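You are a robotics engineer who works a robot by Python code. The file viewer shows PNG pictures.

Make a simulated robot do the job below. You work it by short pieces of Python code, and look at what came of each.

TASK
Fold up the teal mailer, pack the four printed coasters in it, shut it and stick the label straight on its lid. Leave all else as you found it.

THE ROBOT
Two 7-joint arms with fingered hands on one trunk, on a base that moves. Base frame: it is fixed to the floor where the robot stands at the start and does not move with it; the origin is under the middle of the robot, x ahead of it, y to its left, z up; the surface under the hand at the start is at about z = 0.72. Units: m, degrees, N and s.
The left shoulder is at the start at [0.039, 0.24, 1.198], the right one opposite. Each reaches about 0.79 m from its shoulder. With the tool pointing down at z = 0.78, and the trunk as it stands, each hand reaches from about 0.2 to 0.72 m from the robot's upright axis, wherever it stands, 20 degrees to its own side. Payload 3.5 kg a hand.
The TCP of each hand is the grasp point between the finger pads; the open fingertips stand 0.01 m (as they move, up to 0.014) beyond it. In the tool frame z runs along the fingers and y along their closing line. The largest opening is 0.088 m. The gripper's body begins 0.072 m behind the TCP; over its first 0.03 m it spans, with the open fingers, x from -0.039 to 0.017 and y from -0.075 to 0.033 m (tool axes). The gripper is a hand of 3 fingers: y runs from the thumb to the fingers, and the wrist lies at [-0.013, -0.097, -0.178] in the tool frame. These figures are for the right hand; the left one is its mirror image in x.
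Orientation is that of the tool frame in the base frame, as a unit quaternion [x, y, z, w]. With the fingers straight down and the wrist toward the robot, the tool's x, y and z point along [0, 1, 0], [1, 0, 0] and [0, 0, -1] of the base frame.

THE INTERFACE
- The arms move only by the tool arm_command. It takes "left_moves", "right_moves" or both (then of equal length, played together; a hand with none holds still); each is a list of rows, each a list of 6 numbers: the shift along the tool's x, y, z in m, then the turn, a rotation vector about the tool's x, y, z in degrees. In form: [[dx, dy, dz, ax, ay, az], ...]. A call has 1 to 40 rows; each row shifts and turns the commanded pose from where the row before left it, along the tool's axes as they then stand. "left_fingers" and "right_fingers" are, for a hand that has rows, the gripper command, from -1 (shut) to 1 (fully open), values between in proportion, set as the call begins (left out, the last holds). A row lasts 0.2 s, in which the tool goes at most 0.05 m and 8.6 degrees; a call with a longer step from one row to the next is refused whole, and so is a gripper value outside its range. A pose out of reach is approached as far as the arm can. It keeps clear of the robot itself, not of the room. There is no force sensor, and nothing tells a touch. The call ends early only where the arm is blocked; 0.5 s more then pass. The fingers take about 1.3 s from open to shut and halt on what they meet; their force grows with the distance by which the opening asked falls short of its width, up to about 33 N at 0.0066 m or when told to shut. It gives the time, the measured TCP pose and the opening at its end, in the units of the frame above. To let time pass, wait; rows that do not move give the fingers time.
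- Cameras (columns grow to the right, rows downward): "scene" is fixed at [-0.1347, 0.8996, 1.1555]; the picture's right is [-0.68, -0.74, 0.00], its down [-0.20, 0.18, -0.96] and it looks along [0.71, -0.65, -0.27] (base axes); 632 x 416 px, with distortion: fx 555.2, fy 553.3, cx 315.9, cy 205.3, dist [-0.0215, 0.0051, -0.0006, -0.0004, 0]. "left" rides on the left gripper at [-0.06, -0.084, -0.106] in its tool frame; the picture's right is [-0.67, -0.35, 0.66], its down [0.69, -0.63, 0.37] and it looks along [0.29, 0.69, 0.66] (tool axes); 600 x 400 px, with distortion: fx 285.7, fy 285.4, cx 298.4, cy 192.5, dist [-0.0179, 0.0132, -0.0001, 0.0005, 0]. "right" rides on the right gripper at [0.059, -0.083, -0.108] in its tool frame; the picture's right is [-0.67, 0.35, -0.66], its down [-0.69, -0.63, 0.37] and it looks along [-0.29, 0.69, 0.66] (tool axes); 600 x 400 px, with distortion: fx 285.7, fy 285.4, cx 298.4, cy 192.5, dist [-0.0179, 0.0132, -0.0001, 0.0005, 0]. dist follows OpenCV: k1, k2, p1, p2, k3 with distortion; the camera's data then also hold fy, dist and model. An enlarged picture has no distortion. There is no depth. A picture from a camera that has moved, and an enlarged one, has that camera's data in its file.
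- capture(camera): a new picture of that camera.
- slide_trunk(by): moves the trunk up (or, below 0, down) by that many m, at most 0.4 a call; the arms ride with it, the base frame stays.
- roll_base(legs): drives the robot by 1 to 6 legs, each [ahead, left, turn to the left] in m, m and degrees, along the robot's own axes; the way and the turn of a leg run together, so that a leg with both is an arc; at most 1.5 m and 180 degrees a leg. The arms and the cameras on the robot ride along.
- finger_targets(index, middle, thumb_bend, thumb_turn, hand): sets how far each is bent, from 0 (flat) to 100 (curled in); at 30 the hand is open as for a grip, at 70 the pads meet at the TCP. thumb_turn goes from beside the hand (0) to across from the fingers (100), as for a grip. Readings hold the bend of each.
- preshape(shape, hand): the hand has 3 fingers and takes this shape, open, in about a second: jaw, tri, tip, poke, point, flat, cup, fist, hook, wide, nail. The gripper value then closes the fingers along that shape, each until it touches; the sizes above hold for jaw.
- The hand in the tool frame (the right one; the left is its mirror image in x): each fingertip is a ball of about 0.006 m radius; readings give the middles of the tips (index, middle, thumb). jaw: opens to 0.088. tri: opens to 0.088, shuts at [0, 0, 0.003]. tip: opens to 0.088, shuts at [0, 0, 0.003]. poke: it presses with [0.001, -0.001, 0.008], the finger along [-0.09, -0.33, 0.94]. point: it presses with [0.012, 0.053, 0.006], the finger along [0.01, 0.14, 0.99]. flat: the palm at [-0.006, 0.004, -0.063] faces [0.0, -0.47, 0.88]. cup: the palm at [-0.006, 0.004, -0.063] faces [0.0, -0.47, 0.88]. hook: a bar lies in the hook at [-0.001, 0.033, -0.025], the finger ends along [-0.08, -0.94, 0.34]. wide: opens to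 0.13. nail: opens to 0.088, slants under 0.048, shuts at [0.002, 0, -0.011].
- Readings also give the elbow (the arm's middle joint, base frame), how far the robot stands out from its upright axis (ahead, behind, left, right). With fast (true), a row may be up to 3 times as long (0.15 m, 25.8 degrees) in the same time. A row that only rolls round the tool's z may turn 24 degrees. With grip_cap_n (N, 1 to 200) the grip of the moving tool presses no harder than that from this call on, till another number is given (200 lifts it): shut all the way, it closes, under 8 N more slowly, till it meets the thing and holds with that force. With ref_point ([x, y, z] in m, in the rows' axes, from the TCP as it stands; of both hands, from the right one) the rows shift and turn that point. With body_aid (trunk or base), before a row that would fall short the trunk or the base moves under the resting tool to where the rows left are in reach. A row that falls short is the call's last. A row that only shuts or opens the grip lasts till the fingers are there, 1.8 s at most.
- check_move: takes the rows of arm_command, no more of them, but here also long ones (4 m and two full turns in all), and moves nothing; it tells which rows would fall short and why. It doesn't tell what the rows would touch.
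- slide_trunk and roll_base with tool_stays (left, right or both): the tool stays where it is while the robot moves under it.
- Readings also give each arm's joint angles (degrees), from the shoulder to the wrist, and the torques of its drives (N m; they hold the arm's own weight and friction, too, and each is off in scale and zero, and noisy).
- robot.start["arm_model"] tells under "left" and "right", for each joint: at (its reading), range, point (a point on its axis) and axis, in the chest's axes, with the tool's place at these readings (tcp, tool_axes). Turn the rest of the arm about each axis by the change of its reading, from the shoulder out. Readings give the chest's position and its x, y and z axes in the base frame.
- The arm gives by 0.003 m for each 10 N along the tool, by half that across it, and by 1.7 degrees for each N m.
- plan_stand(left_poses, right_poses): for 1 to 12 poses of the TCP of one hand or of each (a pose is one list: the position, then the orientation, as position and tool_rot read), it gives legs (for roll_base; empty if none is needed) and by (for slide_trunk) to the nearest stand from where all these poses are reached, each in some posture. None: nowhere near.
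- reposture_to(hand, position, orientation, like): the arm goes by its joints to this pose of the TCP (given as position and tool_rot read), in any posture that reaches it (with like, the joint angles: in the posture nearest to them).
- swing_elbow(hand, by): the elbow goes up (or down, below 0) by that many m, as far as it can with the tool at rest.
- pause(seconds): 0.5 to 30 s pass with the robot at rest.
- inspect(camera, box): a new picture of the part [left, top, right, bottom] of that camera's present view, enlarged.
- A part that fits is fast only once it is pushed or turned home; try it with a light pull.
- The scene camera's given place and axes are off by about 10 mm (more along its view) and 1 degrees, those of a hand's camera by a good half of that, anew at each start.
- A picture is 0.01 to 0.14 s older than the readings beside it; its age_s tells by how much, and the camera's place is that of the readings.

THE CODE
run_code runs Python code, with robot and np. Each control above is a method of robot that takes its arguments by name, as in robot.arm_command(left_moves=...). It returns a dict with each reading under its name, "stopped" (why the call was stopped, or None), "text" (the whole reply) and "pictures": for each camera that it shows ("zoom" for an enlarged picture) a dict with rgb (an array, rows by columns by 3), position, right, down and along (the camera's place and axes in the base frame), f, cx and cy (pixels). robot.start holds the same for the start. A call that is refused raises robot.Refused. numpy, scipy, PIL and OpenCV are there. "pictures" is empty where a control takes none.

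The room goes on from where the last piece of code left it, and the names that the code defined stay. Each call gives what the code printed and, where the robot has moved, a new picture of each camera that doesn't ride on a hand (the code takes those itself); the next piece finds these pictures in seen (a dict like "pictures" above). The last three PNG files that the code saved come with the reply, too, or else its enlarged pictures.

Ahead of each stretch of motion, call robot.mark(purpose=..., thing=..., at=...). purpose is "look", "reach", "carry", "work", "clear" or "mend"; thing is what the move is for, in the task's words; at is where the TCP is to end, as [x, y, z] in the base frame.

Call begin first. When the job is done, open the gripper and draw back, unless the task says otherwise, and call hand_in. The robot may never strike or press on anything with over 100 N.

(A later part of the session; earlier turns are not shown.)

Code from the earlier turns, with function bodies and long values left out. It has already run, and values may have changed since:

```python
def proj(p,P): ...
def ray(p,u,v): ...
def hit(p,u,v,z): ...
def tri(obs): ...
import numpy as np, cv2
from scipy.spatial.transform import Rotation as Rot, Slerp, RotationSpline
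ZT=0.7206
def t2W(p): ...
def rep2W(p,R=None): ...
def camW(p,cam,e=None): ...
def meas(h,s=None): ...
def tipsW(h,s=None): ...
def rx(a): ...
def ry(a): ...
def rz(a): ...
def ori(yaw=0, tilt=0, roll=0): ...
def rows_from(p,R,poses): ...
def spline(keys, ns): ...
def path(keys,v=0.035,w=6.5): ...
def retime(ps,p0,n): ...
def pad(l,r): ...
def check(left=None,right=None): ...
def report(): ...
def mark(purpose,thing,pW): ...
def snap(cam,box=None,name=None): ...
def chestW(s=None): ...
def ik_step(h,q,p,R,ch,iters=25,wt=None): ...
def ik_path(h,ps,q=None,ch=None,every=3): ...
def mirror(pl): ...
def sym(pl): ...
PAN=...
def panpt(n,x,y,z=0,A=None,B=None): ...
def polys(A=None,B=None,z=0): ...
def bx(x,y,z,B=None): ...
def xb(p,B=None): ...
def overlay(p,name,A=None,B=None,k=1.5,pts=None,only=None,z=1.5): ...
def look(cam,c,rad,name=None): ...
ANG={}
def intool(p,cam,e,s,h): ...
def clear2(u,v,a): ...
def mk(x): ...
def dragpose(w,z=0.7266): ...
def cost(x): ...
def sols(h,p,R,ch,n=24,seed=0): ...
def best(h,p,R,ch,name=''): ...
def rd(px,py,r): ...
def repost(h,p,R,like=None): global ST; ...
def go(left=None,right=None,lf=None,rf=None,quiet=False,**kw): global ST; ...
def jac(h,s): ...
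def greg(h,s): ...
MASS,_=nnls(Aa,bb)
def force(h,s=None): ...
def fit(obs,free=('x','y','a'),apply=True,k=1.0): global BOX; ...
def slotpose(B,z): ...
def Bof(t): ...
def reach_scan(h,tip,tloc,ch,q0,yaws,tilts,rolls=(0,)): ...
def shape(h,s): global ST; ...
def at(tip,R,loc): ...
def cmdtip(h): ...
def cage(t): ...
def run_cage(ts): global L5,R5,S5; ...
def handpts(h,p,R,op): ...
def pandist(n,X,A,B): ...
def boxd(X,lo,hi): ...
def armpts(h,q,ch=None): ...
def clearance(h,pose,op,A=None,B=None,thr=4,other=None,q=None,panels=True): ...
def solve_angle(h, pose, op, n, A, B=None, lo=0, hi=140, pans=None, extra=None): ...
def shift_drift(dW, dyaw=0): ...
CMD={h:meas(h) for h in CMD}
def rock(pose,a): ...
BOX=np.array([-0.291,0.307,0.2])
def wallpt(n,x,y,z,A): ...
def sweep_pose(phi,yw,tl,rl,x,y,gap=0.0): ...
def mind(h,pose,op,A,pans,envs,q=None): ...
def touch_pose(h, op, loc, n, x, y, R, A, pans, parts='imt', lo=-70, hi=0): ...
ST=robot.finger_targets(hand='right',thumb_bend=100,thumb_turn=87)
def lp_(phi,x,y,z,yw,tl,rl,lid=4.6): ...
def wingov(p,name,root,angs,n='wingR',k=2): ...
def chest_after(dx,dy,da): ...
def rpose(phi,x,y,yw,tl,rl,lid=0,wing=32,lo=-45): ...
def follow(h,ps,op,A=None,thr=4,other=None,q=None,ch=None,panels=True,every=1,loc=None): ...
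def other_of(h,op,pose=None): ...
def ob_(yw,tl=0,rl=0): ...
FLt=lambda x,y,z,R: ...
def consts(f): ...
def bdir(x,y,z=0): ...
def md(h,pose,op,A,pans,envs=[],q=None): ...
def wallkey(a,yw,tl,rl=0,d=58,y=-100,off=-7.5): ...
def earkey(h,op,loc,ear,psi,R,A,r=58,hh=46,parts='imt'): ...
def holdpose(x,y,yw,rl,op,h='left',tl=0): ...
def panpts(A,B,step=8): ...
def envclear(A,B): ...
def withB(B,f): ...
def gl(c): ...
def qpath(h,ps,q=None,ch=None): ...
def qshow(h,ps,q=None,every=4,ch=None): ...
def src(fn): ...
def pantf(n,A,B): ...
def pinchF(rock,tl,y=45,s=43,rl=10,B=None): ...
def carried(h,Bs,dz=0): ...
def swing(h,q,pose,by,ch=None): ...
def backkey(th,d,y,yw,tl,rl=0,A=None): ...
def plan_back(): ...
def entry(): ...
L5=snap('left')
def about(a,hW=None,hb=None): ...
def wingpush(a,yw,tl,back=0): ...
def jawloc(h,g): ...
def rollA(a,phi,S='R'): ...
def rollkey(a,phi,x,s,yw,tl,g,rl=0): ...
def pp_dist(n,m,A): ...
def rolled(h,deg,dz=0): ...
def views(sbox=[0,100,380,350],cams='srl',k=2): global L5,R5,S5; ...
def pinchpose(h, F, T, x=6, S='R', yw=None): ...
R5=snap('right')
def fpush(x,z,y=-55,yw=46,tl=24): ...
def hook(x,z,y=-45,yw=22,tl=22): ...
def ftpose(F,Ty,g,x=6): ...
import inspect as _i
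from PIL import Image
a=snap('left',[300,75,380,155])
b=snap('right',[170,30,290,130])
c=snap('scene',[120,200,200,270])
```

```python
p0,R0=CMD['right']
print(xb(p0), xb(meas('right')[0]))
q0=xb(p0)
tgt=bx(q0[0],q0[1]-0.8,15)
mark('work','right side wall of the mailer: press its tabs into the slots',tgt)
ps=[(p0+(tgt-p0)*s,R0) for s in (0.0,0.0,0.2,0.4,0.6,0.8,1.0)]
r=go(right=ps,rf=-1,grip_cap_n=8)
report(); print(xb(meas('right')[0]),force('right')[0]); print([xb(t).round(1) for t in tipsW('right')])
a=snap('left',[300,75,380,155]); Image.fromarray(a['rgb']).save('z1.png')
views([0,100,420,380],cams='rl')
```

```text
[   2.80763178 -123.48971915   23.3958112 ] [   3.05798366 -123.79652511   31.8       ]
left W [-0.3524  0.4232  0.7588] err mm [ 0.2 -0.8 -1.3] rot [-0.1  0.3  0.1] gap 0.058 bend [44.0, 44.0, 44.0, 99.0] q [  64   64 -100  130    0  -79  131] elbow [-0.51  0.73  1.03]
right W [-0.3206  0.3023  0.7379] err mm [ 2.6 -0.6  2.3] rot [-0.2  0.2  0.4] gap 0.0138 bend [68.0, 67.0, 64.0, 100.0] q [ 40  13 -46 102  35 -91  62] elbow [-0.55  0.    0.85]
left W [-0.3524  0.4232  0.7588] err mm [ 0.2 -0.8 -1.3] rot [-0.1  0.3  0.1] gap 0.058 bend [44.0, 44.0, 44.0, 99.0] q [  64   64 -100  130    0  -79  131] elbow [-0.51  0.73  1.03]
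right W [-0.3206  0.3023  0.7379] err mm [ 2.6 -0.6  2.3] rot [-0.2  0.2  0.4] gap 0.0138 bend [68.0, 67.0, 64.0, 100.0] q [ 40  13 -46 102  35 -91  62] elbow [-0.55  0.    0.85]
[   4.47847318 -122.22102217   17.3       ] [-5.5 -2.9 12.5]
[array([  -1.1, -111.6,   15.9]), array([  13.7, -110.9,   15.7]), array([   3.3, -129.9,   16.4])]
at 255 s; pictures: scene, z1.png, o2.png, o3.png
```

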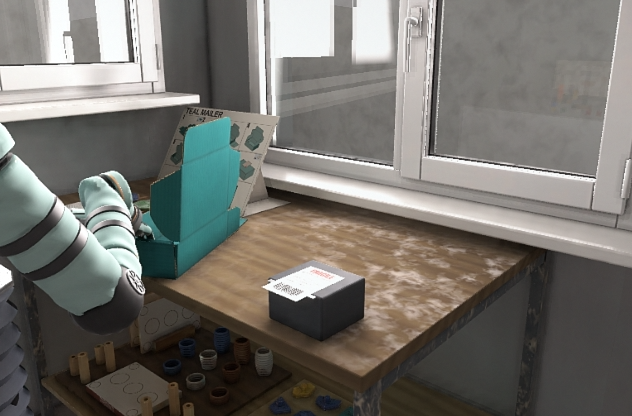

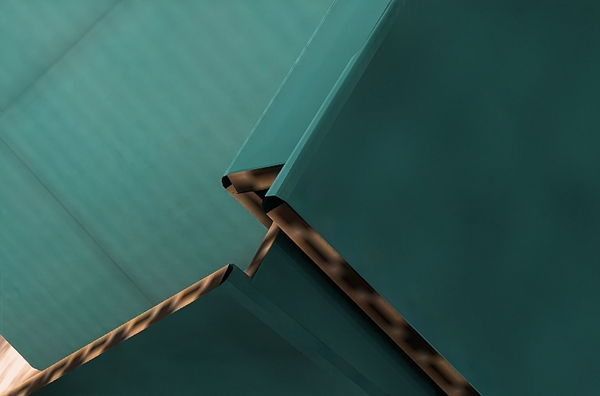

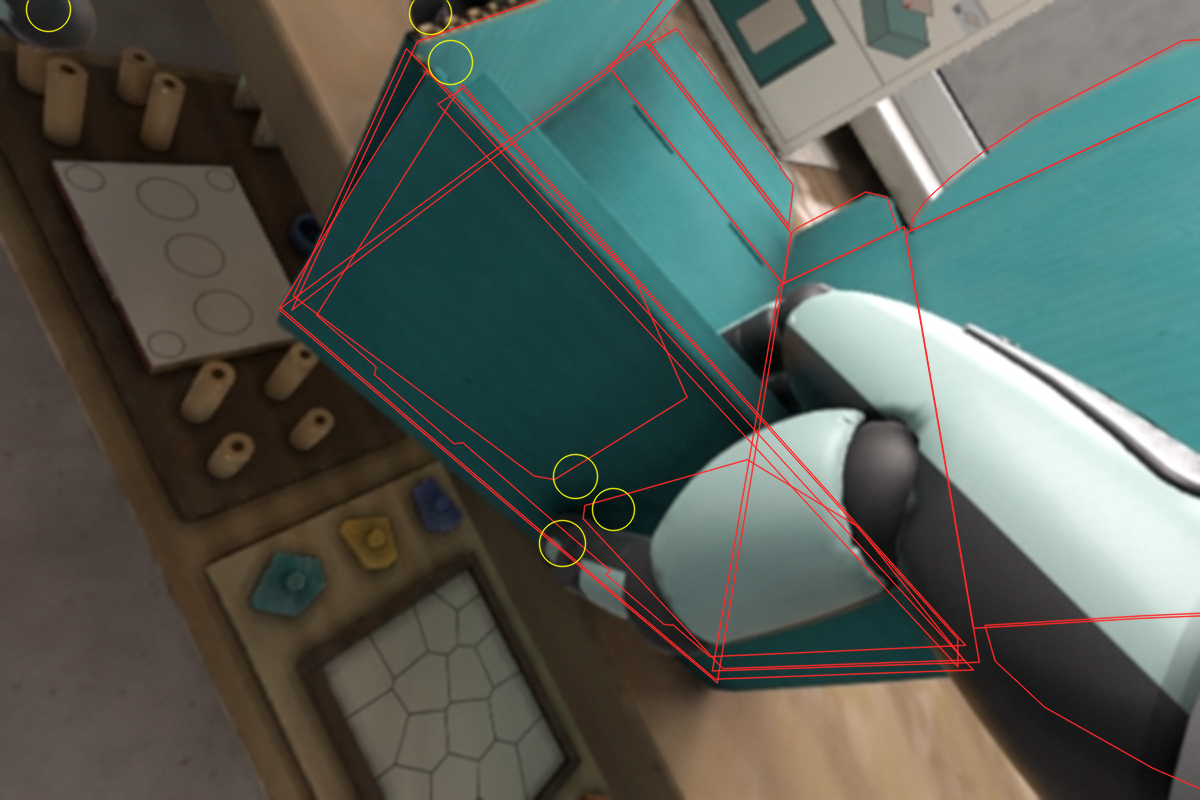

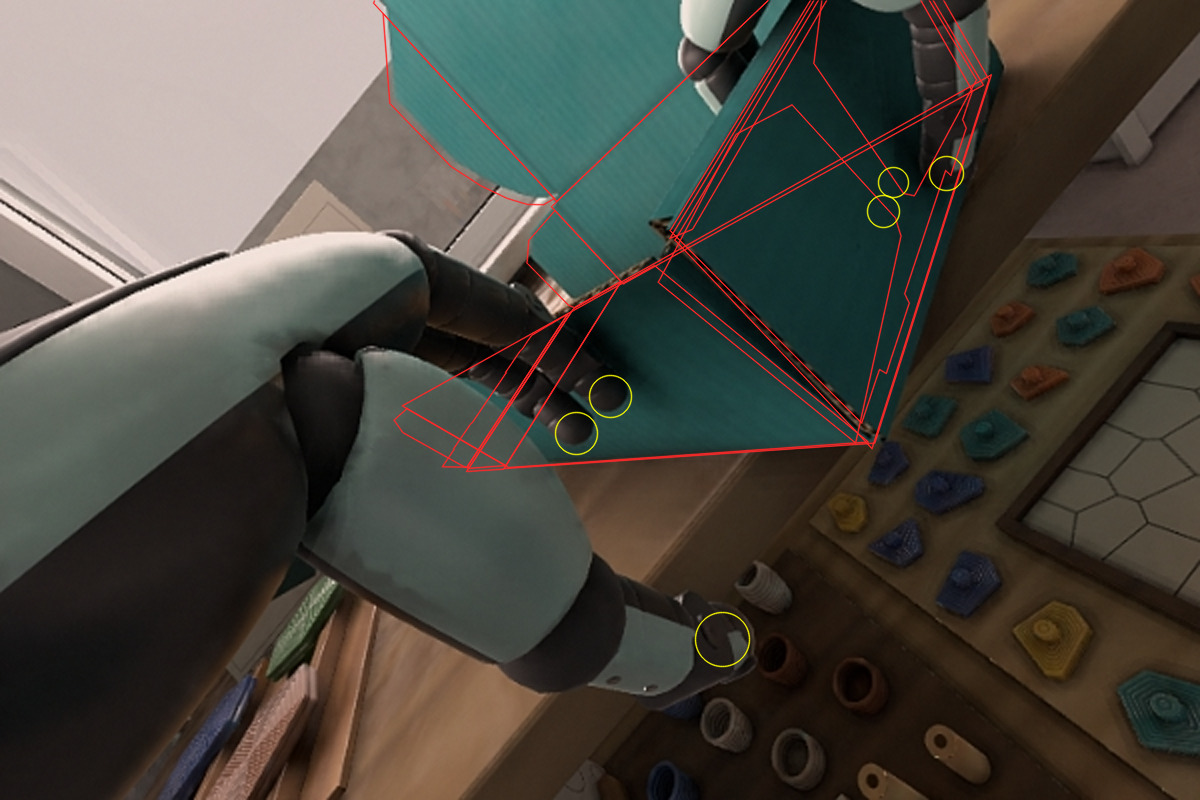

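```python
p0,R0=CMD['right']
q0=xb(p0)
tgt=bx(q0[0],q0[1],7)
ps=[(p0+(tgt-p0)*s,R0) for s in (0.33,0.66,1.0)]
r=go(right=ps,quiet=True)
report(); print(xb(meas('right')[0]),force('right')[0]); print([xb(t).round(1) for t in tipsW('right')])
a=snap('left',[300,75,380,155]); Image.fromarray(a['rgb']).save('z1.png')
views([0,100,420,380],cams='rl')
```

```text
left W [-0.3527  0.423   0.759 ] err mm [-0.  -0.9 -1.1] rot [-0.1  0.3 -0.1] gap 0.058 bend [44.0, 44.0, 44.0, 99.0] q [  64   64 -100  130    0  -79  131] elbow [-0.51  0.73  1.03]
right W [-0.3205  0.3017  0.7308] err mm [ 2.7 -1.2  3.2] rot [-0.1  0.   0.3] gap 0.0138 bend [68.0, 67.0, 64.0, 100.0] q [ 40  13 -47 101  34 -89  62] elbow [-0.55 -0.    0.85]
[   5.0880059  -122.38975232   10.2       ] [-3.3 -3.2 15.5]
[array([  -0.5, -111.8,    8.9]), array([  13.8, -112.1,    8.8]), array([   3.8, -130. ,    9.2])]
at 256 s; pictures: scene, z1.png, o2.png, o3.png
```

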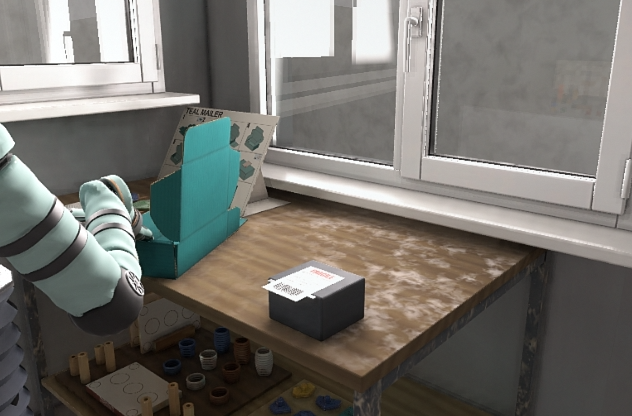

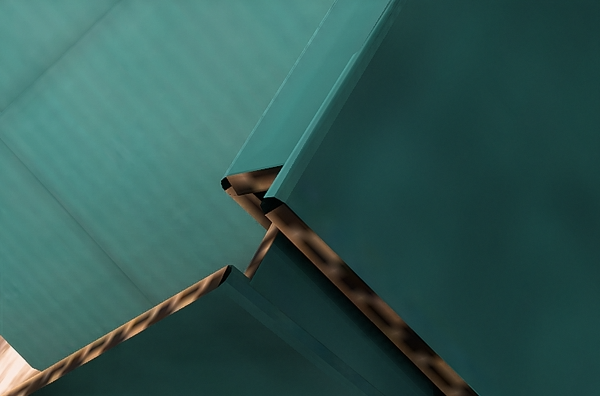

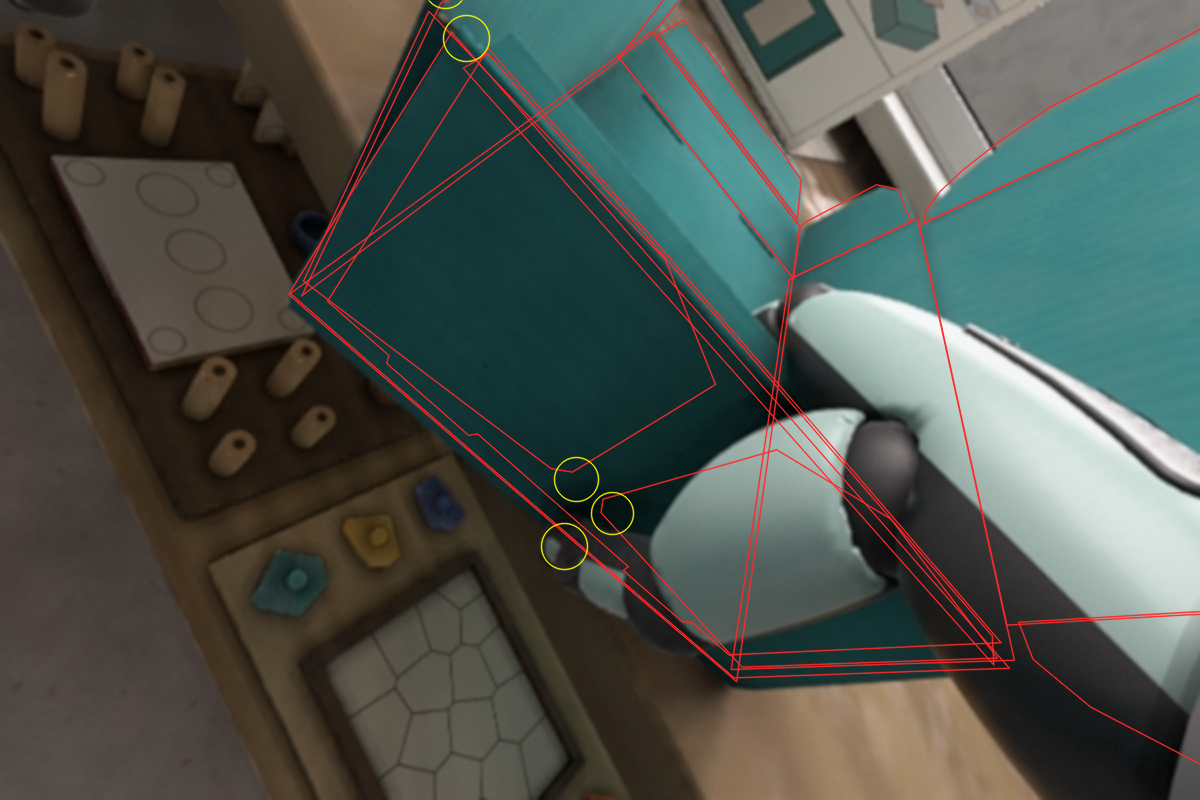

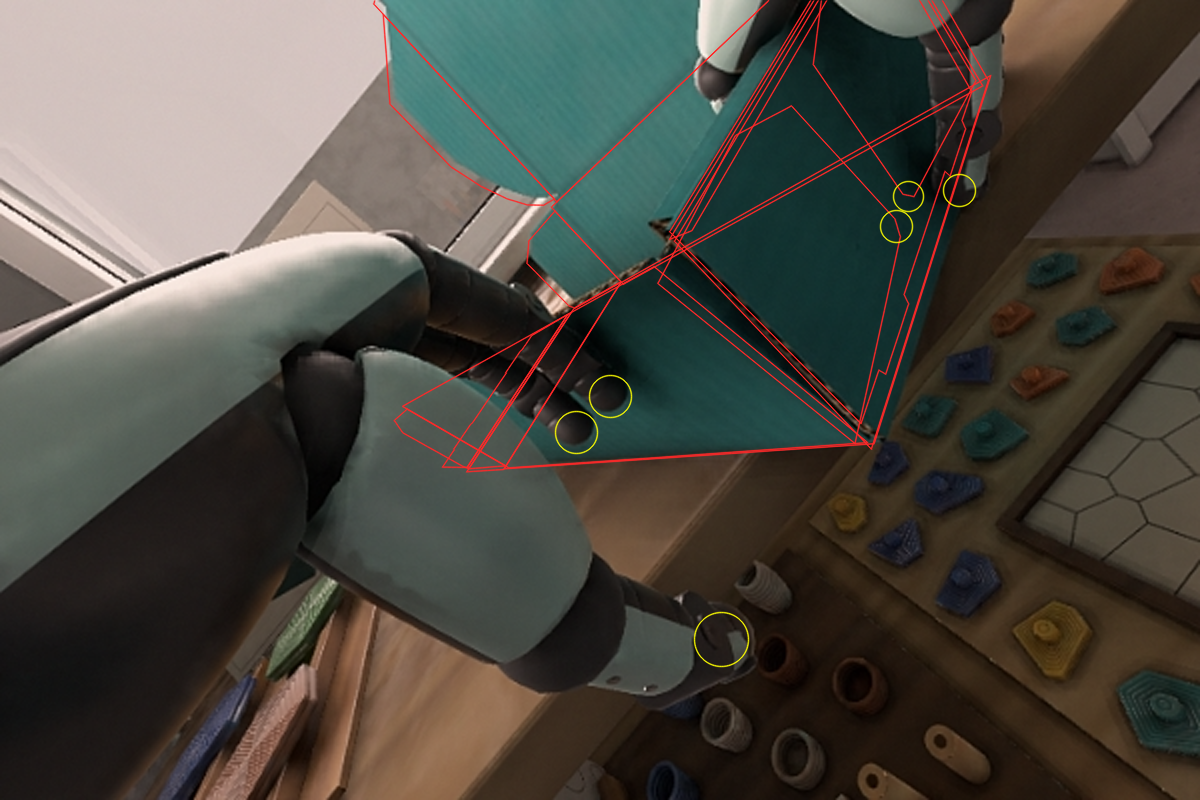

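```python
a=snap('left',[305,85,365,145]); Image.fromarray(a['rgb']).save('z1.png')
b=snap('right',[200,0,290,60]); Image.fromarray(b['rgb']).save('z2.png')
c=snap('scene',[150,225,195,255]); Image.fromarray(c['rgb']).save('z3.png')
print(a['rgb'].shape,b['rgb'].shape,c['rgb'].shape)
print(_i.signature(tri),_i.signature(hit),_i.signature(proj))
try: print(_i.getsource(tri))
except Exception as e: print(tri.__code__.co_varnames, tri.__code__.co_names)
```

```text
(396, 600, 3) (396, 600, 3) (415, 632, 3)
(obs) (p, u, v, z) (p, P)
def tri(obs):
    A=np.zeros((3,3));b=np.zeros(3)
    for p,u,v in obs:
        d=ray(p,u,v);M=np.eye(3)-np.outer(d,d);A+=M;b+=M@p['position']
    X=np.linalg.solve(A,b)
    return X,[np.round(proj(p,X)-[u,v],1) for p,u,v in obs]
at 256 s; pictures: z1.png, z2.png, z3.png
```

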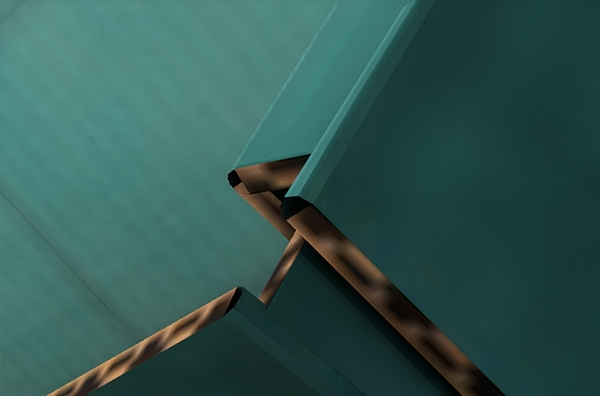

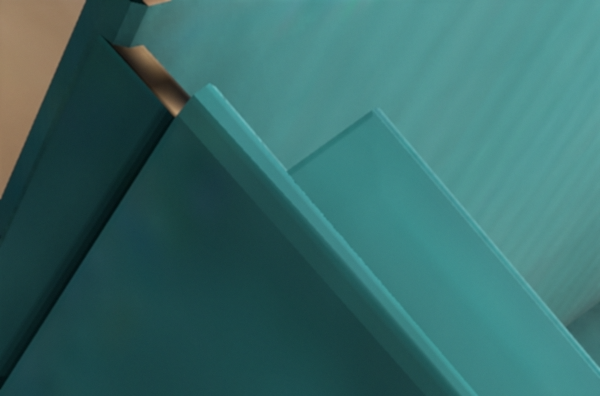

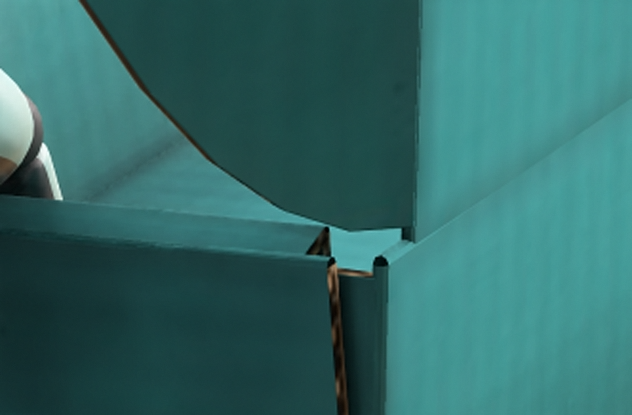

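```python
Xi,e=tri([(a,233,178),(b,370,120)]); print('inner',xb(Xi).round(1),e)
Xo,e=tri([(a,293,207),(b,205,100)]); print('outer',xb(Xo).round(1),e)
def hitplane(p,u,v,axis,val):
    o=xb(p['position']); d=xb(p['position']+ray(p,u,v))-o
    s=(val-o[axis])/d[axis]; return o+s*d
print('left cam x=-76/-80', hitplane(a,233,178,0,-76).round(1), hitplane(a,293,207,0,-80).round(1))
print('right cam x=-76/-80', hitplane(b,370,120,0,-76).round(1), hitplane(b,205,100,0,-80).round(1))
print('scene x=76/80', hitplane(c,326,232,0,76).round(1), hitplane(c,332,262,0,80).round(1))
for p in (a,b,c): print(xb(p['position']).round(0))
```

```text
inner [ -75.1 -117.7   78. ] [array([6.9, 2.8]), array([  6.4, -10. ])]
outer [ -79.1 -124.1   75.9] [array([4.6, 1.8]), array([ 4.2, -6.6])]
left cam x=-76/-80 [ -76.  -118.5   78.7] [ -80.  -124.9   76.5]
right cam x=-76/-80 [ -76.  -113.3   75.4] [ -80.  -121.    73.9]
scene x=76/80 [  76.  -118.5   76.8] [  80.  -124.4   74.8]
[-156. -209.  105.]
[ -57. -202.  117.]
[  595. -1024.   439.]
at 256 s; pictures: none, as the robot has not moved
```

```python
print(MASS, chestW())
```

```text
## ori (yaw=0, tilt=0, roll=0)
## ob_ (yw, tl=0, rl=0)
## at (tip, R, loc)
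## bx (x, y, z, B=None)
## xb (p, B=None)
## path (keys, v=0.035, w=6.5)
## retime (ps, p0, n)
## check (left=None, right=None)
## follow (h, ps, op, A=None, thr=4, other=None, q=None, ch=None, panels=True, every=1, loc=None)
## clearance (h, pose, op, A=None, B=None, thr=4, other=None, q=None, panels=True)
## other_of (h, op, pose=None)
## handpts (h, p, R, op)
## chestW (s=None)
## shift_drift (dW, dyaw=0)
## overlay (p, name, A=None, B=None, k=1.5, pts=None, only=None, z=1.5)
## snap (cam, box=None, name=None)
## mark (purpose, thing, pW)
## panpt (n, x, y, z=0, A=None, B=None)
[0.         2.35561616 0.7742738  0.23192887 0.        ] (array([-0.76126977,  0.26603713,  1.1065    ]), Rotation.from_matrix(array([[ 0.98145034,  0.00350811,  0.19168444],
                            [-0.00356099,  0.99999366, -0.00006859],
                            [-0.19168346, -0.00061527,  0.98145661]])))
at 256 s; pictures: none, as the robot has not moved
```

```python
ANG.update(sideR=89,spR=72,inR=108)
def Bfrom(pinchW,yaw,loc=(5,-121)):
    o=rz(yaw).apply([loc[0]/1000,loc[1]/1000,0]); return np.array([pinchW[0]-o[0],pinchW[1]-o[1],yaw])
BT=Bfrom((-0.27,0.17),-40); print(BT, envclear(ANG,BT))
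pR,RR=CMD['right']
pr0=meas('right')[0]
kR=[(pR,RR),(np.array([pR[0]+0.004,pR[1]-0.012,ZT+0.0125]),rz(2)*RR),(np.array([-0.272,0.171,ZT+0.0125]),rz(28)*RR)]
psR=path(kR,v=0.016,w=4)
print(len(psR)); qshow('right',psR,every=3)
for s in np.linspace(0,1,6):
    pw=pr0[:2]+(np.array([-0.27,0.17])-pr0[:2])*s
    for extra in (0,10): print(round(s,1),extra,envclear(ANG,Bfrom(pw,-63+23*s+extra*s)))
tl=jawloc('left',-1); print(tl)
for yw in (0,15,30):
  for tlt in (0,10):
    pose=withB(BT,lambda:at(bx(-48,-118.5,85.5),ob_(yw,tlt,0),tl[1]))
    oth=other_of('right',-0.9,psR[-1])
    print(yw,tlt,withB(BT,lambda:clearance('left',pose,-1,ANG,thr=25,other=oth)))
    q=qshow('left',path([CMD['left'],pose]),every=100)
```

```text
[ -0.19605292   0.26590532 -40.        ] card-inL:37 minX -0.339
10
0 [ 40  16 -47 101  36 -87  60] e0.000 elb [-0.55 -0.01  0.85] wr [-0.41  0.23  0.91]
3 [ 41  24 -45 102  44 -79  48] e0.000 elb [-0.54 -0.05  0.86] wr [-0.38  0.18  0.91]
6 [ 42  33 -45 101  55 -69  33] e0.000 elb [-0.53 -0.09  0.89] wr [-0.36  0.13  0.91]
9 [ 45  40 -45  96  72 -61  10] e0.000 elb [-0.53 -0.12  0.92] wr [-0.32  0.08  0.91]
0.0 0 card-inL:14 minX -0.362
0.0 10 card-inL:14 minX -0.362
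0.2 0 card-inL:15 minX -0.358
0.2 10 rack-inL:54 card-inL:15 minX -0.360
0.4 0 card-inL:19 minX -0.353
0.4 10 rack-inL:49 card-inL:23 minX -0.358
0.6 0 card-inL:22 minX -0.349
0.6 10 rack-inL:49 card-inL:39 minX -0.356
0.8 0 card-inL:28 minX -0.344
0.8 10 rack-inL:53 card-inL:59 minX -0.353
1.0 0 card-inL:37 minX -0.339
1.0 10  minX -0.348
(array([0.002, 0.006, 0.003]), array([ 0.   , -0.007,  0.003]))
0 0 t0-earFR:8 t0-sideR:6 t0-spR:1 t0-inR:3 i0-earFR:8 i0-sideR:5 i0-spR:3 i0-inR:4 i-other.t:15 i-other.palm:1 m0-earFR:9 m0-sideR:11 m0-spR:6 m0-inR:5 m-other.i:10 m-other.palm:-0 wrist-other.fore:-8 cam-other.fore:-36
0 [ 69  61 -99 129   9 -77 126] e0.000 elb [-0.49  0.7   1.04] wr [-0.49  0.45  0.9 ]
6 [ 100   31 -101  100   60  -52   89] e0.000 elb [-0.4   0.53  1.12] wr [-0.37  0.27  0.99]
0 10 t0-earFR:8 t0-sideR:6 t0-spR:1 t0-inR:3 i0-earFR:10 i0-sideR:7 i0-spR:5 i0-inR:6 i-other.palm:8 m0-earFR:11 m0-sideR:13 m0-spR:7 m0-inR:7 m-other.i:13 m-other.palm:7 palm-other.fore:8 wrist-other.fore:-26 cam-other.fore:-54
0 [  68   61 -100  129    6  -77  127] e0.000 elb [-0.49  0.71  1.04] wr [-0.49  0.45  0.9 ]
6 [ 95  34 -99 106  41 -55 101] e0.000 elb [-0.4   0.55  1.1 ] wr [-0.39  0.29  0.97]
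15 0 t0-earFR:8 t0-sideR:6 t0-spR:1 t0-inR:3 i0-earFR:7 i0-sideR:5 i0-spR:2 i0-inR:3 i-other.palm:3 m0-earFR:11 m0-sideR:14 m0-spR:8 m0-inR:8 m-other.i:11 m-other.palm:6 wrist-other.fore:-18 cam-other.fore:-22
0 [ 68  60 -98 129  10 -79 127] e0.000 elb [-0.49  0.7   1.03] wr [-0.49  0.45  0.9 ]
6 [ 92  29 -91 101  62 -74 104] e0.000 elb [-0.4   0.53  1.08] wr [-0.39  0.26  0.99]
15 10 t0-earFR:8 t0-sideR:6 t0-spR:1 t0-inR:3 i0-earFR:10 i0-sideR:8 i0-spR:4 i0-inR:5 i-other.palm:9 m0-earFR:13 m0-sideR:15 m0-spR:10 m0-inR:9 m-other.i:15 m-other.palm:12 palm-other.fore:-1 wrist-other.fore:-42 cam-other.fore:-42
0 [ 67  60 -98 129   8 -80 128] e0.000 elb [-0.49  0.7   1.03] wr [-0.49  0.45  0.9 ]
6 [ 87  31 -90 107  47 -78 112] e0.000 elb [-0.41  0.54  1.05] wr [-0.41  0.27  0.97]
30 0 t0-earFR:8 t0-sideR:6 t0-spR:1 t0-inR:3 i0-earFR:7 i0-sideR:7 i0-spR:2 i0-inR:3 i-other.i:14 i-other.palm:6 m0-earFR:13 m0-sideR:16 m0-spR:10 m0-inR:9 m-other.i:14 m-other.palm:13 palm-other.fore:14 wrist-other.fore:-22 cam-other.fore:-5
0 [ 67  59 -97 129  12 -82 129] e0.000 elb [-0.49  0.7   1.03] wr [-0.49  0.44  0.9 ]
6 [ 86  25 -83  99  66 -93 119] e0.000 elb [-0.41  0.52  1.04] wr [-0.4   0.23  0.99]
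30 10 t0-earFR:8 t0-sideR:6 t0-spR:1 t0-inR:3 i0-earFR:10 i0-sideR:9 i0-spR:4 i0-inR:5 i-other.palm:11 m0-earFR:14 m0-sideR:17 m0-spR:11 m0-inR:11 palm-other.fore:-5 wrist-other.fore:-48 cam-other.fore:-26
0 [ 66  59 -97 129  10 -83 129] e0.000 elb [-0.49  0.7   1.02] wr [-0.49  0.45  0.9 ]
6 [  80   25  -82  104   53 -100  124] e0.000 elb [-0.42  0.52  1.01] wr [-0.42  0.24  0.97]
at 256 s; pictures: none, as the robot has not moved
```

```python
o_=other_of('right',-0.9); print(type(o_), list(o_.keys()) if isinstance(o_,dict) else len(o_))
def other_q(h,op,pose,q):
    H=handpts(h,*pose,op); H.update(armpts(h,q)); return H
BT=Bfrom((-0.255,0.16),-40); print(BT, envclear(ANG,BT))
kR=[(pR,RR),(np.array([pR[0]+0.004,pR[1]-0.012,ZT+0.0125]),rz(2)*RR),(np.array([-0.257,0.161,ZT+0.0125]),rz(27)*RR)]
psR=path(kR,v=0.016,w=4)
qR=qshow('right',psR,every=30)
oth=other_q('right',-0.9,psR[-1],qR)
for yw in (-20,0,20):
  for tlt in (0,10,20):
    pose=withB(BT,lambda:at(bx(-58,-118.5,85.5),ob_(yw,tlt,0),tl[1]))
    o=qpath('left',path([CMD['left'],pose])); q=o[-1][0]
    s=withB(BT,lambda:clearance('left',pose,-1,ANG,thr=30,other=oth,q=q,panels=False))
    print(yw,tlt,np.round(q),s)
```

```text
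<class 'dict'> ['t', 'i', 'm', 'palm', 'wrist', 'cam', 'fore', 'upper']
[ -0.18105292   0.25590532 -40.        ] card-inL:32 minX -0.324
0 [ 40  16 -47 101  36 -87  60] e0.000 elb [-0.55 -0.01  0.85] wr [-0.41  0.23  0.91]
9 [ 46  40 -44  92  74 -60   8] e0.000 elb [-0.52 -0.12  0.92] wr [-0.31  0.07  0.91]
-20 0 [ 117.   25. -124.   94.   57.  -14.   74.] i-other.palm:13 m-other.palm:2
-20 10 [ 106.   33. -113.  100.   28.  -22.   92.] m-other.palm:9
-20 20 [  96.   38. -106.  103.    5.  -26.  105.] 
0 0 [ 101.   30. -101.   98.   61.  -50.   88.] i-other.palm:10 m-other.palm:7
0 10 [ 95.  33. -99. 104.  41. -53. 100.] m-other.palm:14
0 20 [ 89.  36. -98. 108.  23. -57. 110.] 
20 0 [ 90.  27. -88.  99.  64. -79. 107.] i-other.palm:12
20 10 [ 85.  28. -87. 104.  49. -84. 115.] 
20 20 [ 80.  28. -87. 108.  35. -89. 120.]
at 256 s; pictures: none, as the robot has not moved
```

```python
Hs=handpts('left',np.zeros(3),Rot.identity(),-1); LIT=(Hs['i'][0][0]+Hs['t'][0][0])/2; print(LIT)
hov=withB(BT,lambda:at(bx(-85,-118.5,112),ob_(21,8,0),LIT))
pL,RL=CMD['left']
k1=(pL+bdir(-1,0,0)*0.006+[0,0,0.05],RL)
psL=path([CMD['left'],k1,hov],v=0.022,w=5)
n=max(len(psL),len(psR)+2); psL=retime(psL,CMD['left'],n); psR2=psR+[psR[-1]]*(n-len(psR))
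oL=qpath('left',psL); oR=qpath('right',psR2)
for i in range(n):
    s=min(1,(i)/ (len(psR)-1)); 
    Bi=Bfrom(psR2[i][0][:2]+[0.002,-0.001],-63+23*s)
    print(i,withB(Bi,lambda:clearance('left',psL[i],0.3-1.3*min(1,i/6),ANG,thr=10,other=other_q('right',-0.9,psR2[i],oR[i][0]),q=oL[i][0])))
print(check(left=psL,right=psR2))
```

```text
[-0.0025 -0.0005  0.003 ]
0 
1 
2 
3 
4 
5 
6 
7 
8 
9 
10 
11 
12 
every row is in reach
left fingertips at the last pose, as now bent (base frame): [[0.765, 0.433, 0.836], [0.779, 0.432, 0.836], [0.784, 0.5, 0.827]]
right fingertips at the last pose, as now bent (base frame): [[0.735, 0.394, 0.732], [0.728, 0.382, 0.732], [0.717, 0.4, 0.733]]
{'stopped': None, 'text': 'every row is in reach\nleft fingertips at the last pose, as now bent (base frame): [[0.765, 0.433, 0.836], [0.779, 0.432, 0.836], [0.784, 0.5, 0.827]]\nright fingertips at the last pose, as now bent (base frame): [[0.735, 0.394, 0.732], [0.728, 0.382, 0.732], [0.717, 0.4, 0.733]]', 'every row is in reach': '', 'left fingertips at the last pose, as now bent (base frame)': [[0.765, 0.433, 0.836], [0.779, 0.432, 0.836], [0.784, 0.5, 0.827]], 'right fingertips at the last pose, as now bent (base frame)': [[0.735, 0.394, 0.732], [0.728, 0.382, 0.732], [0.717, 0.4, 0.733]], 'pictures': {}}
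at 256 s; pictures: scene
```

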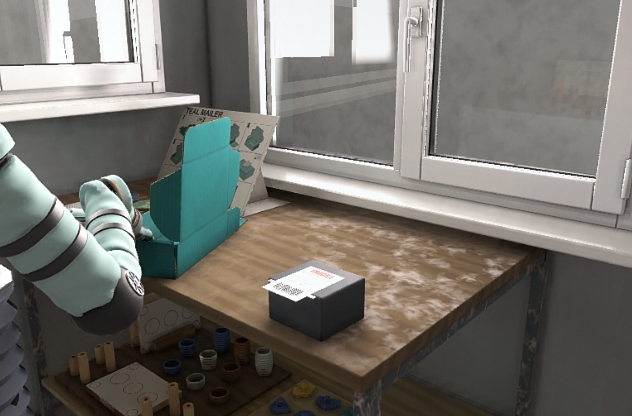

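```python
mark('carry','mailer: slide it inward so its right wall stands on the table',psR2[-1][0])
r=go(left=psL,right=psR2,lf=-1,rf=-1,grip_cap_n=16)
print(force('right')[0])
BOX[:]=Bfrom(meas('right')[0][:2],-42,(5,-122.4))
views([0,100,420,380])
```

```text
left W [-0.3203  0.2215  0.8338] err mm [ 1.2 -0.6 -1.8] rot [0.1 0.1 0.1] gap 0.0001 bend [71.0, 71.0, 70.0, 100.0] q [ 88  32 -86 114  57 -92 120] elbow [-0.4   0.55  1.06]
right W [-0.2545  0.1578  0.7314] err mm [ 2.5 -3.2 -1.7] rot [-0.4  0.1 -0.2] gap 0.01 bend [68.0, 67.0, 67.0, 100.0] q [ 45  40 -43  94  74 -62   9] elbow [-0.53 -0.12  0.92]
[-1.2 -1.1  4.5]
at 261 s; pictures: scene, o1.png, o2.png, o3.png
```

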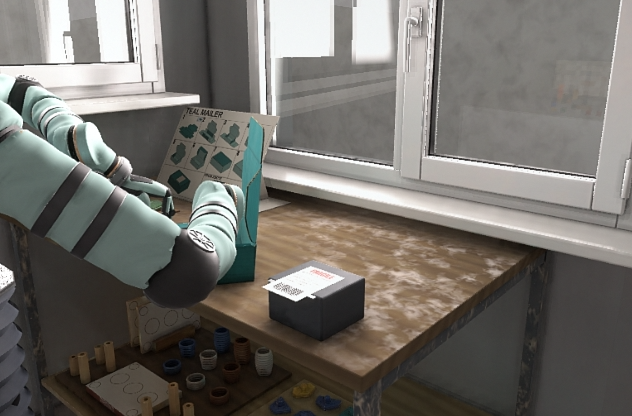

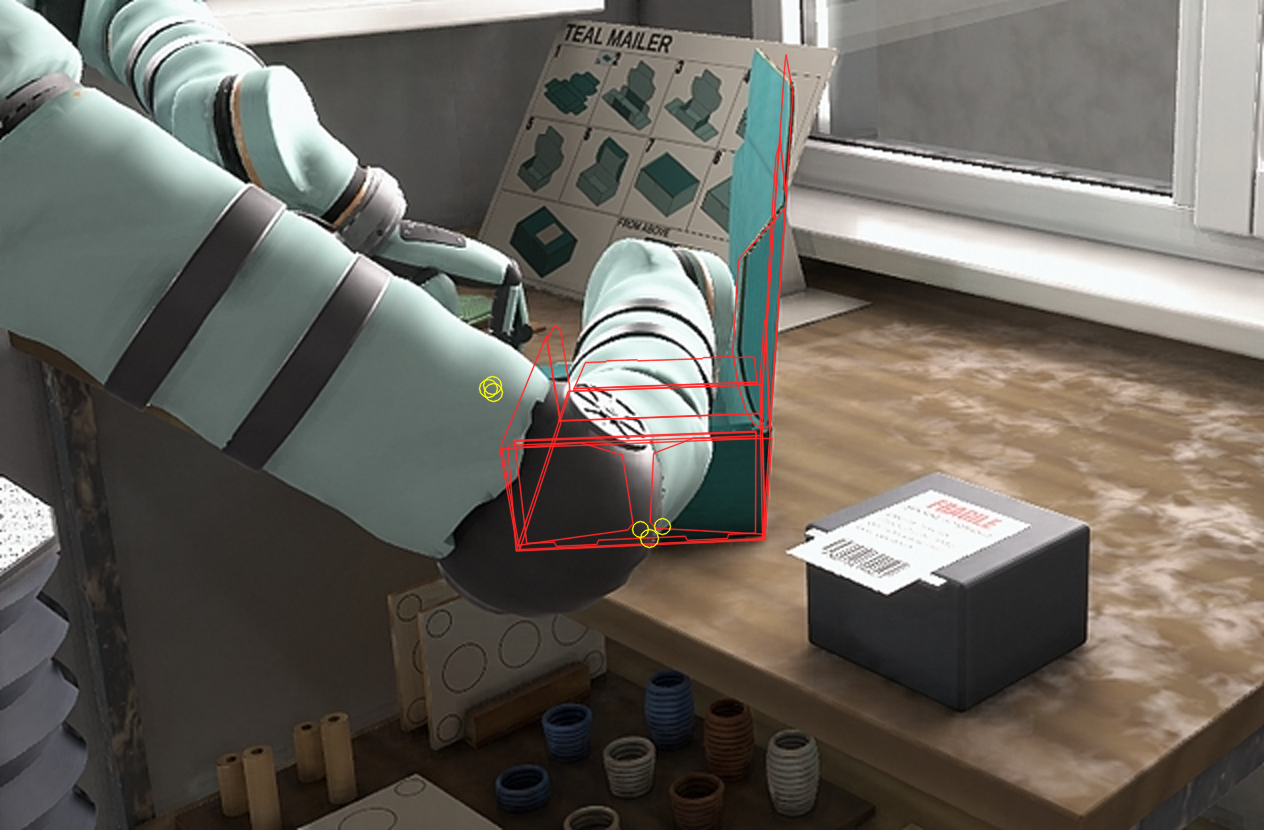

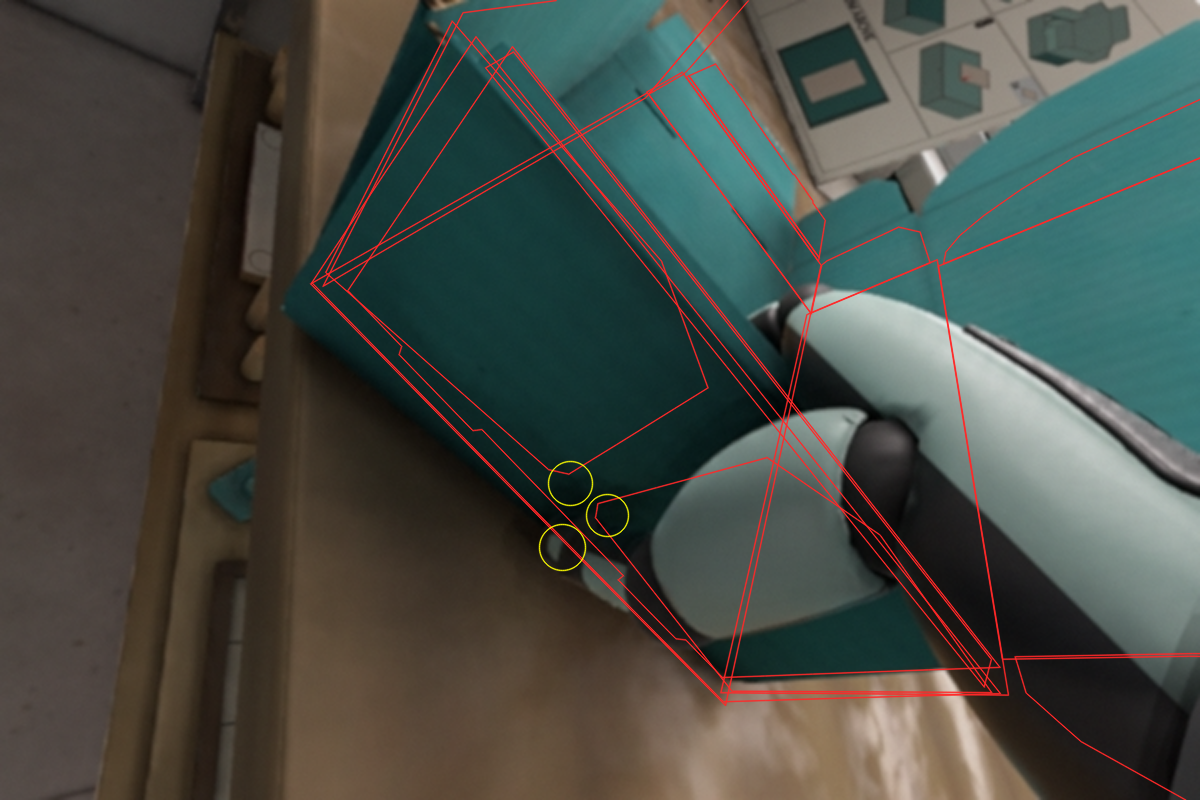

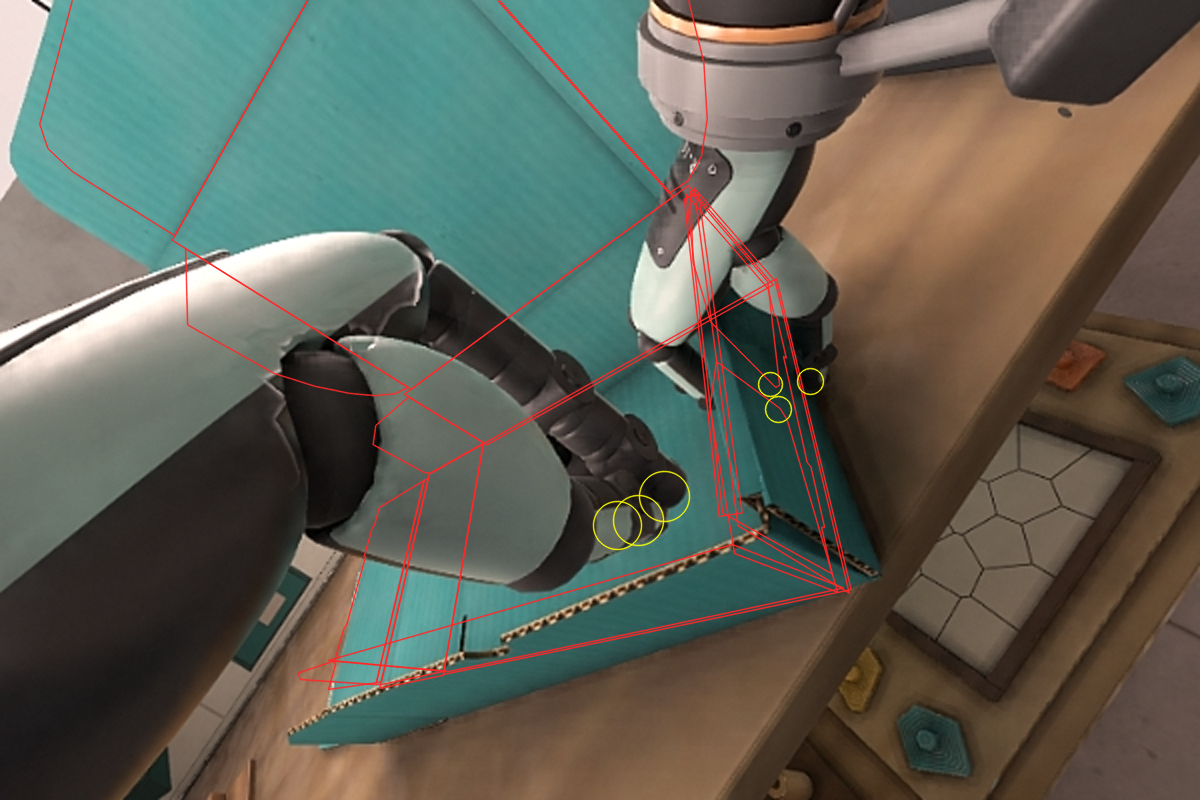

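```python
fit([(L5,'sideR',(-80,-124,0),(877,574)),(R5,'sideR',(-80,-124,0),(286,307)),(R5,'sideR',(80,-124,0),(726,680)),(L5,'sideR',(-80,-196,0),(768,507)),(L5,'earFL',(-134,195,0),(290,738)),(R5,'base',(-42,117,1.5),(657,113)),(R5,'base',(42,117,1.5),(750,230))],free=('x','y','a','front','sideR'),k=2)
print(BOX,ANG)
overlay(L5,'o3.png',k=2)
a=snap('left',[345,225,405,285]); Image.fromarray(a['rgb']).save('z1.png')
b=snap('right',[195,0,285,60]); Image.fromarray(b['rgb']).save('z2.png')
```

```text
{'x': -186.0, 'y': 259.8, 'a': -35.4, 'front': 89.9, 'sideR': 89.6} res mm [[-0.4, 1.8], [-0.3, 0.5], [2.6, -0.3], [0.0, -0.0], [-0.5, -0.1], [-1.9, 1.3], [-1.0, 1.1]]
[ -0.18595822   0.25981099 -35.40528364] {'pitch': 0, 'back': np.float64(84.62887629859108), 'lid': 0, 'front': np.float64(89.87813685210955), 'wingR': np.float64(25.328757300903657), 'earFR': 92, 'rock': 0, 'rollL': 0, 'rollR': 0, 'earBR': 92, 'sideR': np.float64(89.61014231849869), 'spR': 72, 'inR': 108}
at 261 s; pictures: o3.png, z1.png, z2.png
```

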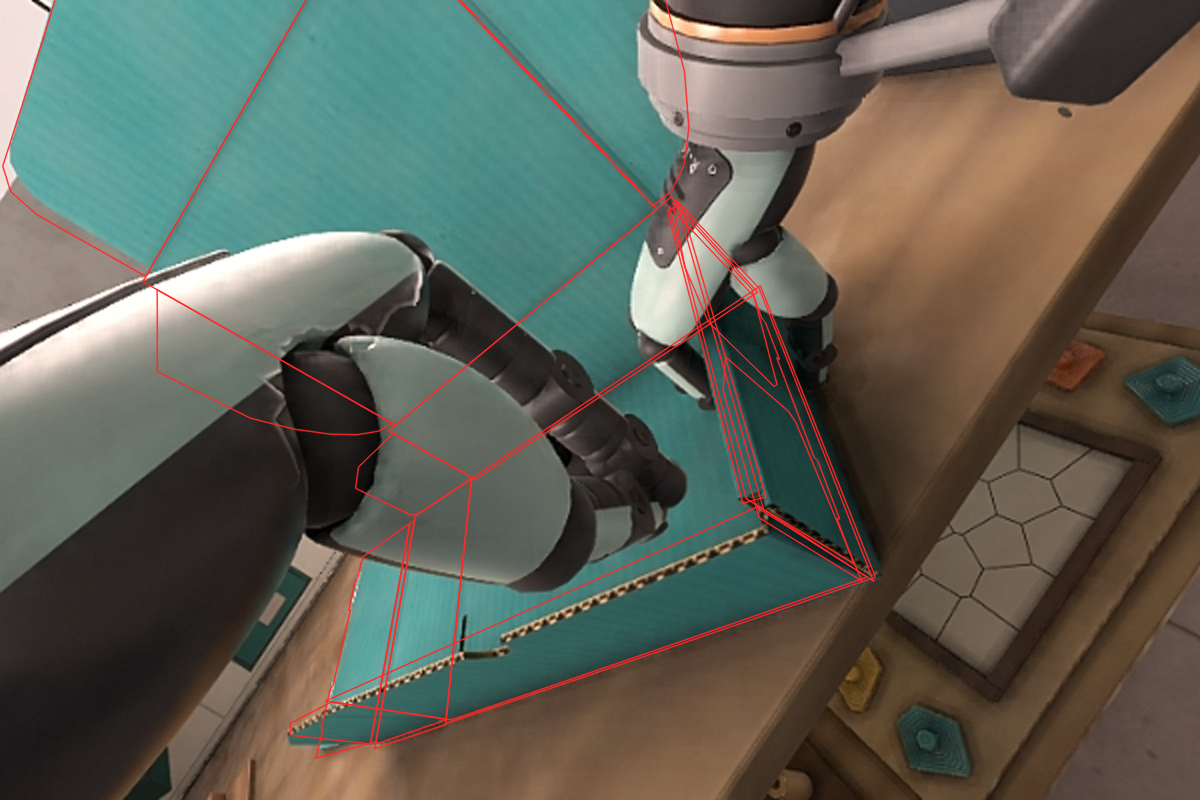

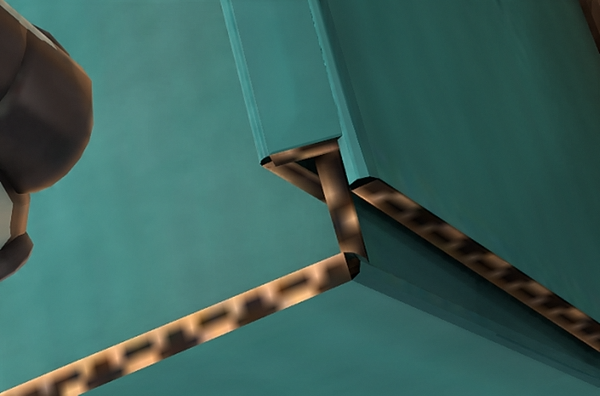

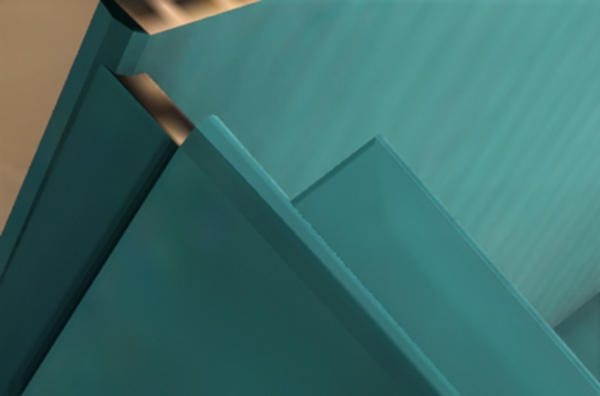

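```python
ANG['front']=85
fit([(L5,'sideR',(-80,-124,0),(877,574)),(R5,'sideR',(-80,-124,0),(286,307)),(R5,'sideR',(80,-124,0),(726,680)),(L5,'sideR',(-80,-196,0),(768,507)),(L5,'earFL',(-134,195,0),(290,738)),(L5,'front',(-152,-120,0),(766,529)),(R5,'base',(-42,117,1.5),(657,113)),(R5,'base',(42,117,1.5),(750,230))],free=('x','y','a','front','sideR','earFL'),k=2)
Xi,e=tri([(a,266,161),(b,374,143)]); print('inner',xb(Xi).round(1),e)
Xo,e=tri([(a,363,183),(b,206,128)]); print('outer',xb(Xo).round(1),e)
print('left cam x=-76/-80', hitplane(a,266,161,0,-76).round(1), hitplane(a,363,183,0,-80).round(1))
print('left cam z', hitplane(a,266,161,2,77).round(1), hitplane(a,363,183,2,75).round(1))
print('right cam x=-76/-80', hitplane(b,374,143,0,-76).round(1), hitplane(b,206,128,0,-80).round(1))
print([xb(t).round(1) for t in tipsW('right')],[xb(t).round(1) for t in tipsW('left')])
print(xb(a['position']).round(0))
```

```text
{'x': -186.1, 'y': 259.7, 'a': -35.4, 'front': 85.5, 'sideR': 89.8, 'earFL': 3.2} res mm [[-0.1, 1.6], [-0.5, 0.6], [2.6, -0.1], [-0.0, -0.0], [-0.5, -0.1], [-0.7, 0.2], [-2.0, 1.3], [-1.0, 1.1]]
inner [ -76.9 -118.    79.1] [array([-3.1, -2.3]), array([-7.3,  0. ])]
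outer [ -81.1 -124.6   77.2] [array([-5.2, -3.3]), array([-11.8,   0. ])]
left cam x=-76/-80 [ -76.  -117.2   77.1] [ -80.  -123.8   74.5]
left cam z [ -76.  -117.2   77. ] [ -80.3 -124.    75. ]
right cam x=-76/-80 [ -76.  -121.6   81.1] [ -80.  -127.4   79.1]
[array([  -1.8, -112.1,    8.6]), array([  12.2, -112.5,    9.3]), array([   3. , -129.1,    9. ])] [array([ -87.5, -115.3,  110.8]), array([ -88.5, -100.3,  110.7]), array([ -90.3, -107.3,  111.1])]
[-156. -180.  207.]
at 261 s; pictures: none, as the robot has not moved
```

```python
pL,RL=CMD['left']
t_now=tipsW('left')[2]
def Lat(x,y,z): return (pL+bx(x,y,z)-t_now,RL)
keys=[CMD['left'],Lat(-62,-118.8,97),Lat(-59,-119.3,86)]
ps=path(keys,v=0.012)+[Lat(-59,-119.3,82),Lat(-59,-119.3,78),Lat(-59,-119.3,74),Lat(-59,-119.3,72)]
oth=other_of('right',-0.9)
print(clearance('left',ps[-4],-1,ANG,thr=15,other=oth,q=qpath('left',ps)[-1][0],panels=False))
f0=force('left')[0]
mark('work','right side wall of the mailer: press its top down so the tabs drop into the slots',Lat(-59,-119.3,82)[0])
r=go(left=ps)
print(r['text'][:300])
print(f0,force('left')[0]); print([xb(t).round(1) for t in tipsW('right')],[xb(t).round(1) for t in tipsW('left')])
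b=snap('right',[195,0,345,100]); Image.fromarray(b['rgb']).save('z2.png')
a=snap('left',[290,215,410,335]); Image.fromarray(a['rgb']).save('z1.png')
L5=snap('left'); overlay(L5,'o3.png',k=2)
```

```text
left W [-0.3041  0.1936  0.8033] err mm [-1.3 -0.6  6.8] rot [ 0.1 -0.3  0. ] gap 0.0001 bend [72.0, 71.0, 74.0, 100.0] q [ 86  26 -88 103  52 -86 117] elbow [-0.41  0.52  1.04]
right W [-0.2538  0.1588  0.7333] err mm [ 3.2 -2.2  0.2] rot [-0.4  0.1 -0.2] gap 0.0093 bend [67.0, 66.0, 67.0, 100.0] q [ 45  40 -43  93  74 -62   8] elbow [-0.53 -0.12  0.92]
Traceback (most recent call last):
  File "code152", line 11, in <module>
    print(r['text'][:300])
          ~^^^^^^^^
TypeError: 'bool' object is not subscriptable
at 262 s; pictures: scene
```

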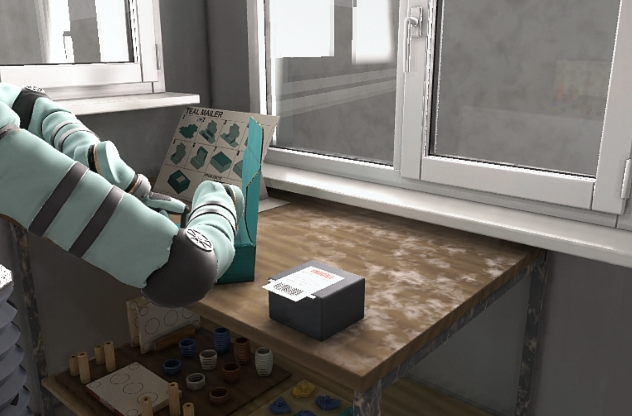

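```python
print(ST['text'][:200])
print(f0,force('left')[0]); print([xb(t).round(1) for t in tipsW('right')],[xb(t).round(1) for t in tipsW('left')])
b=snap('right',[195,0,345,100]); Image.fromarray(b['rgb']).save('z2.png')
a=snap('left',[290,215,410,335]); Image.fromarray(a['rgb']).save('z1.png')
L5=snap('left'); overlay(L5,'o3.png',k=2)
```

```text
time: 262.3
left_position: [0.7517, 0.4469, 0.8033]
left_tool_rot: [0.992, -0.103, -0.006, 0.072]
left_finger_gap: 0.0001
left_shape: jaw
left_bend: [72.0, 71.0, 74.0, 100.0]
left_fingertips: [[-0.005
[-1.4  1.2 -3.2] [-6.1  4.5 20.6]
[array([  -0.8, -110.9,   10.5]), array([  13.1, -110.9,   10.2]), array([   3.4, -128. ,   11.5])] [array([ -57.5, -127.4,   80.7]), array([ -57.2, -110.7,   80.9]), array([ -56. , -119.7,   83.5])]
at 262 s; pictures: z2.png, z1.png, o3.png
```

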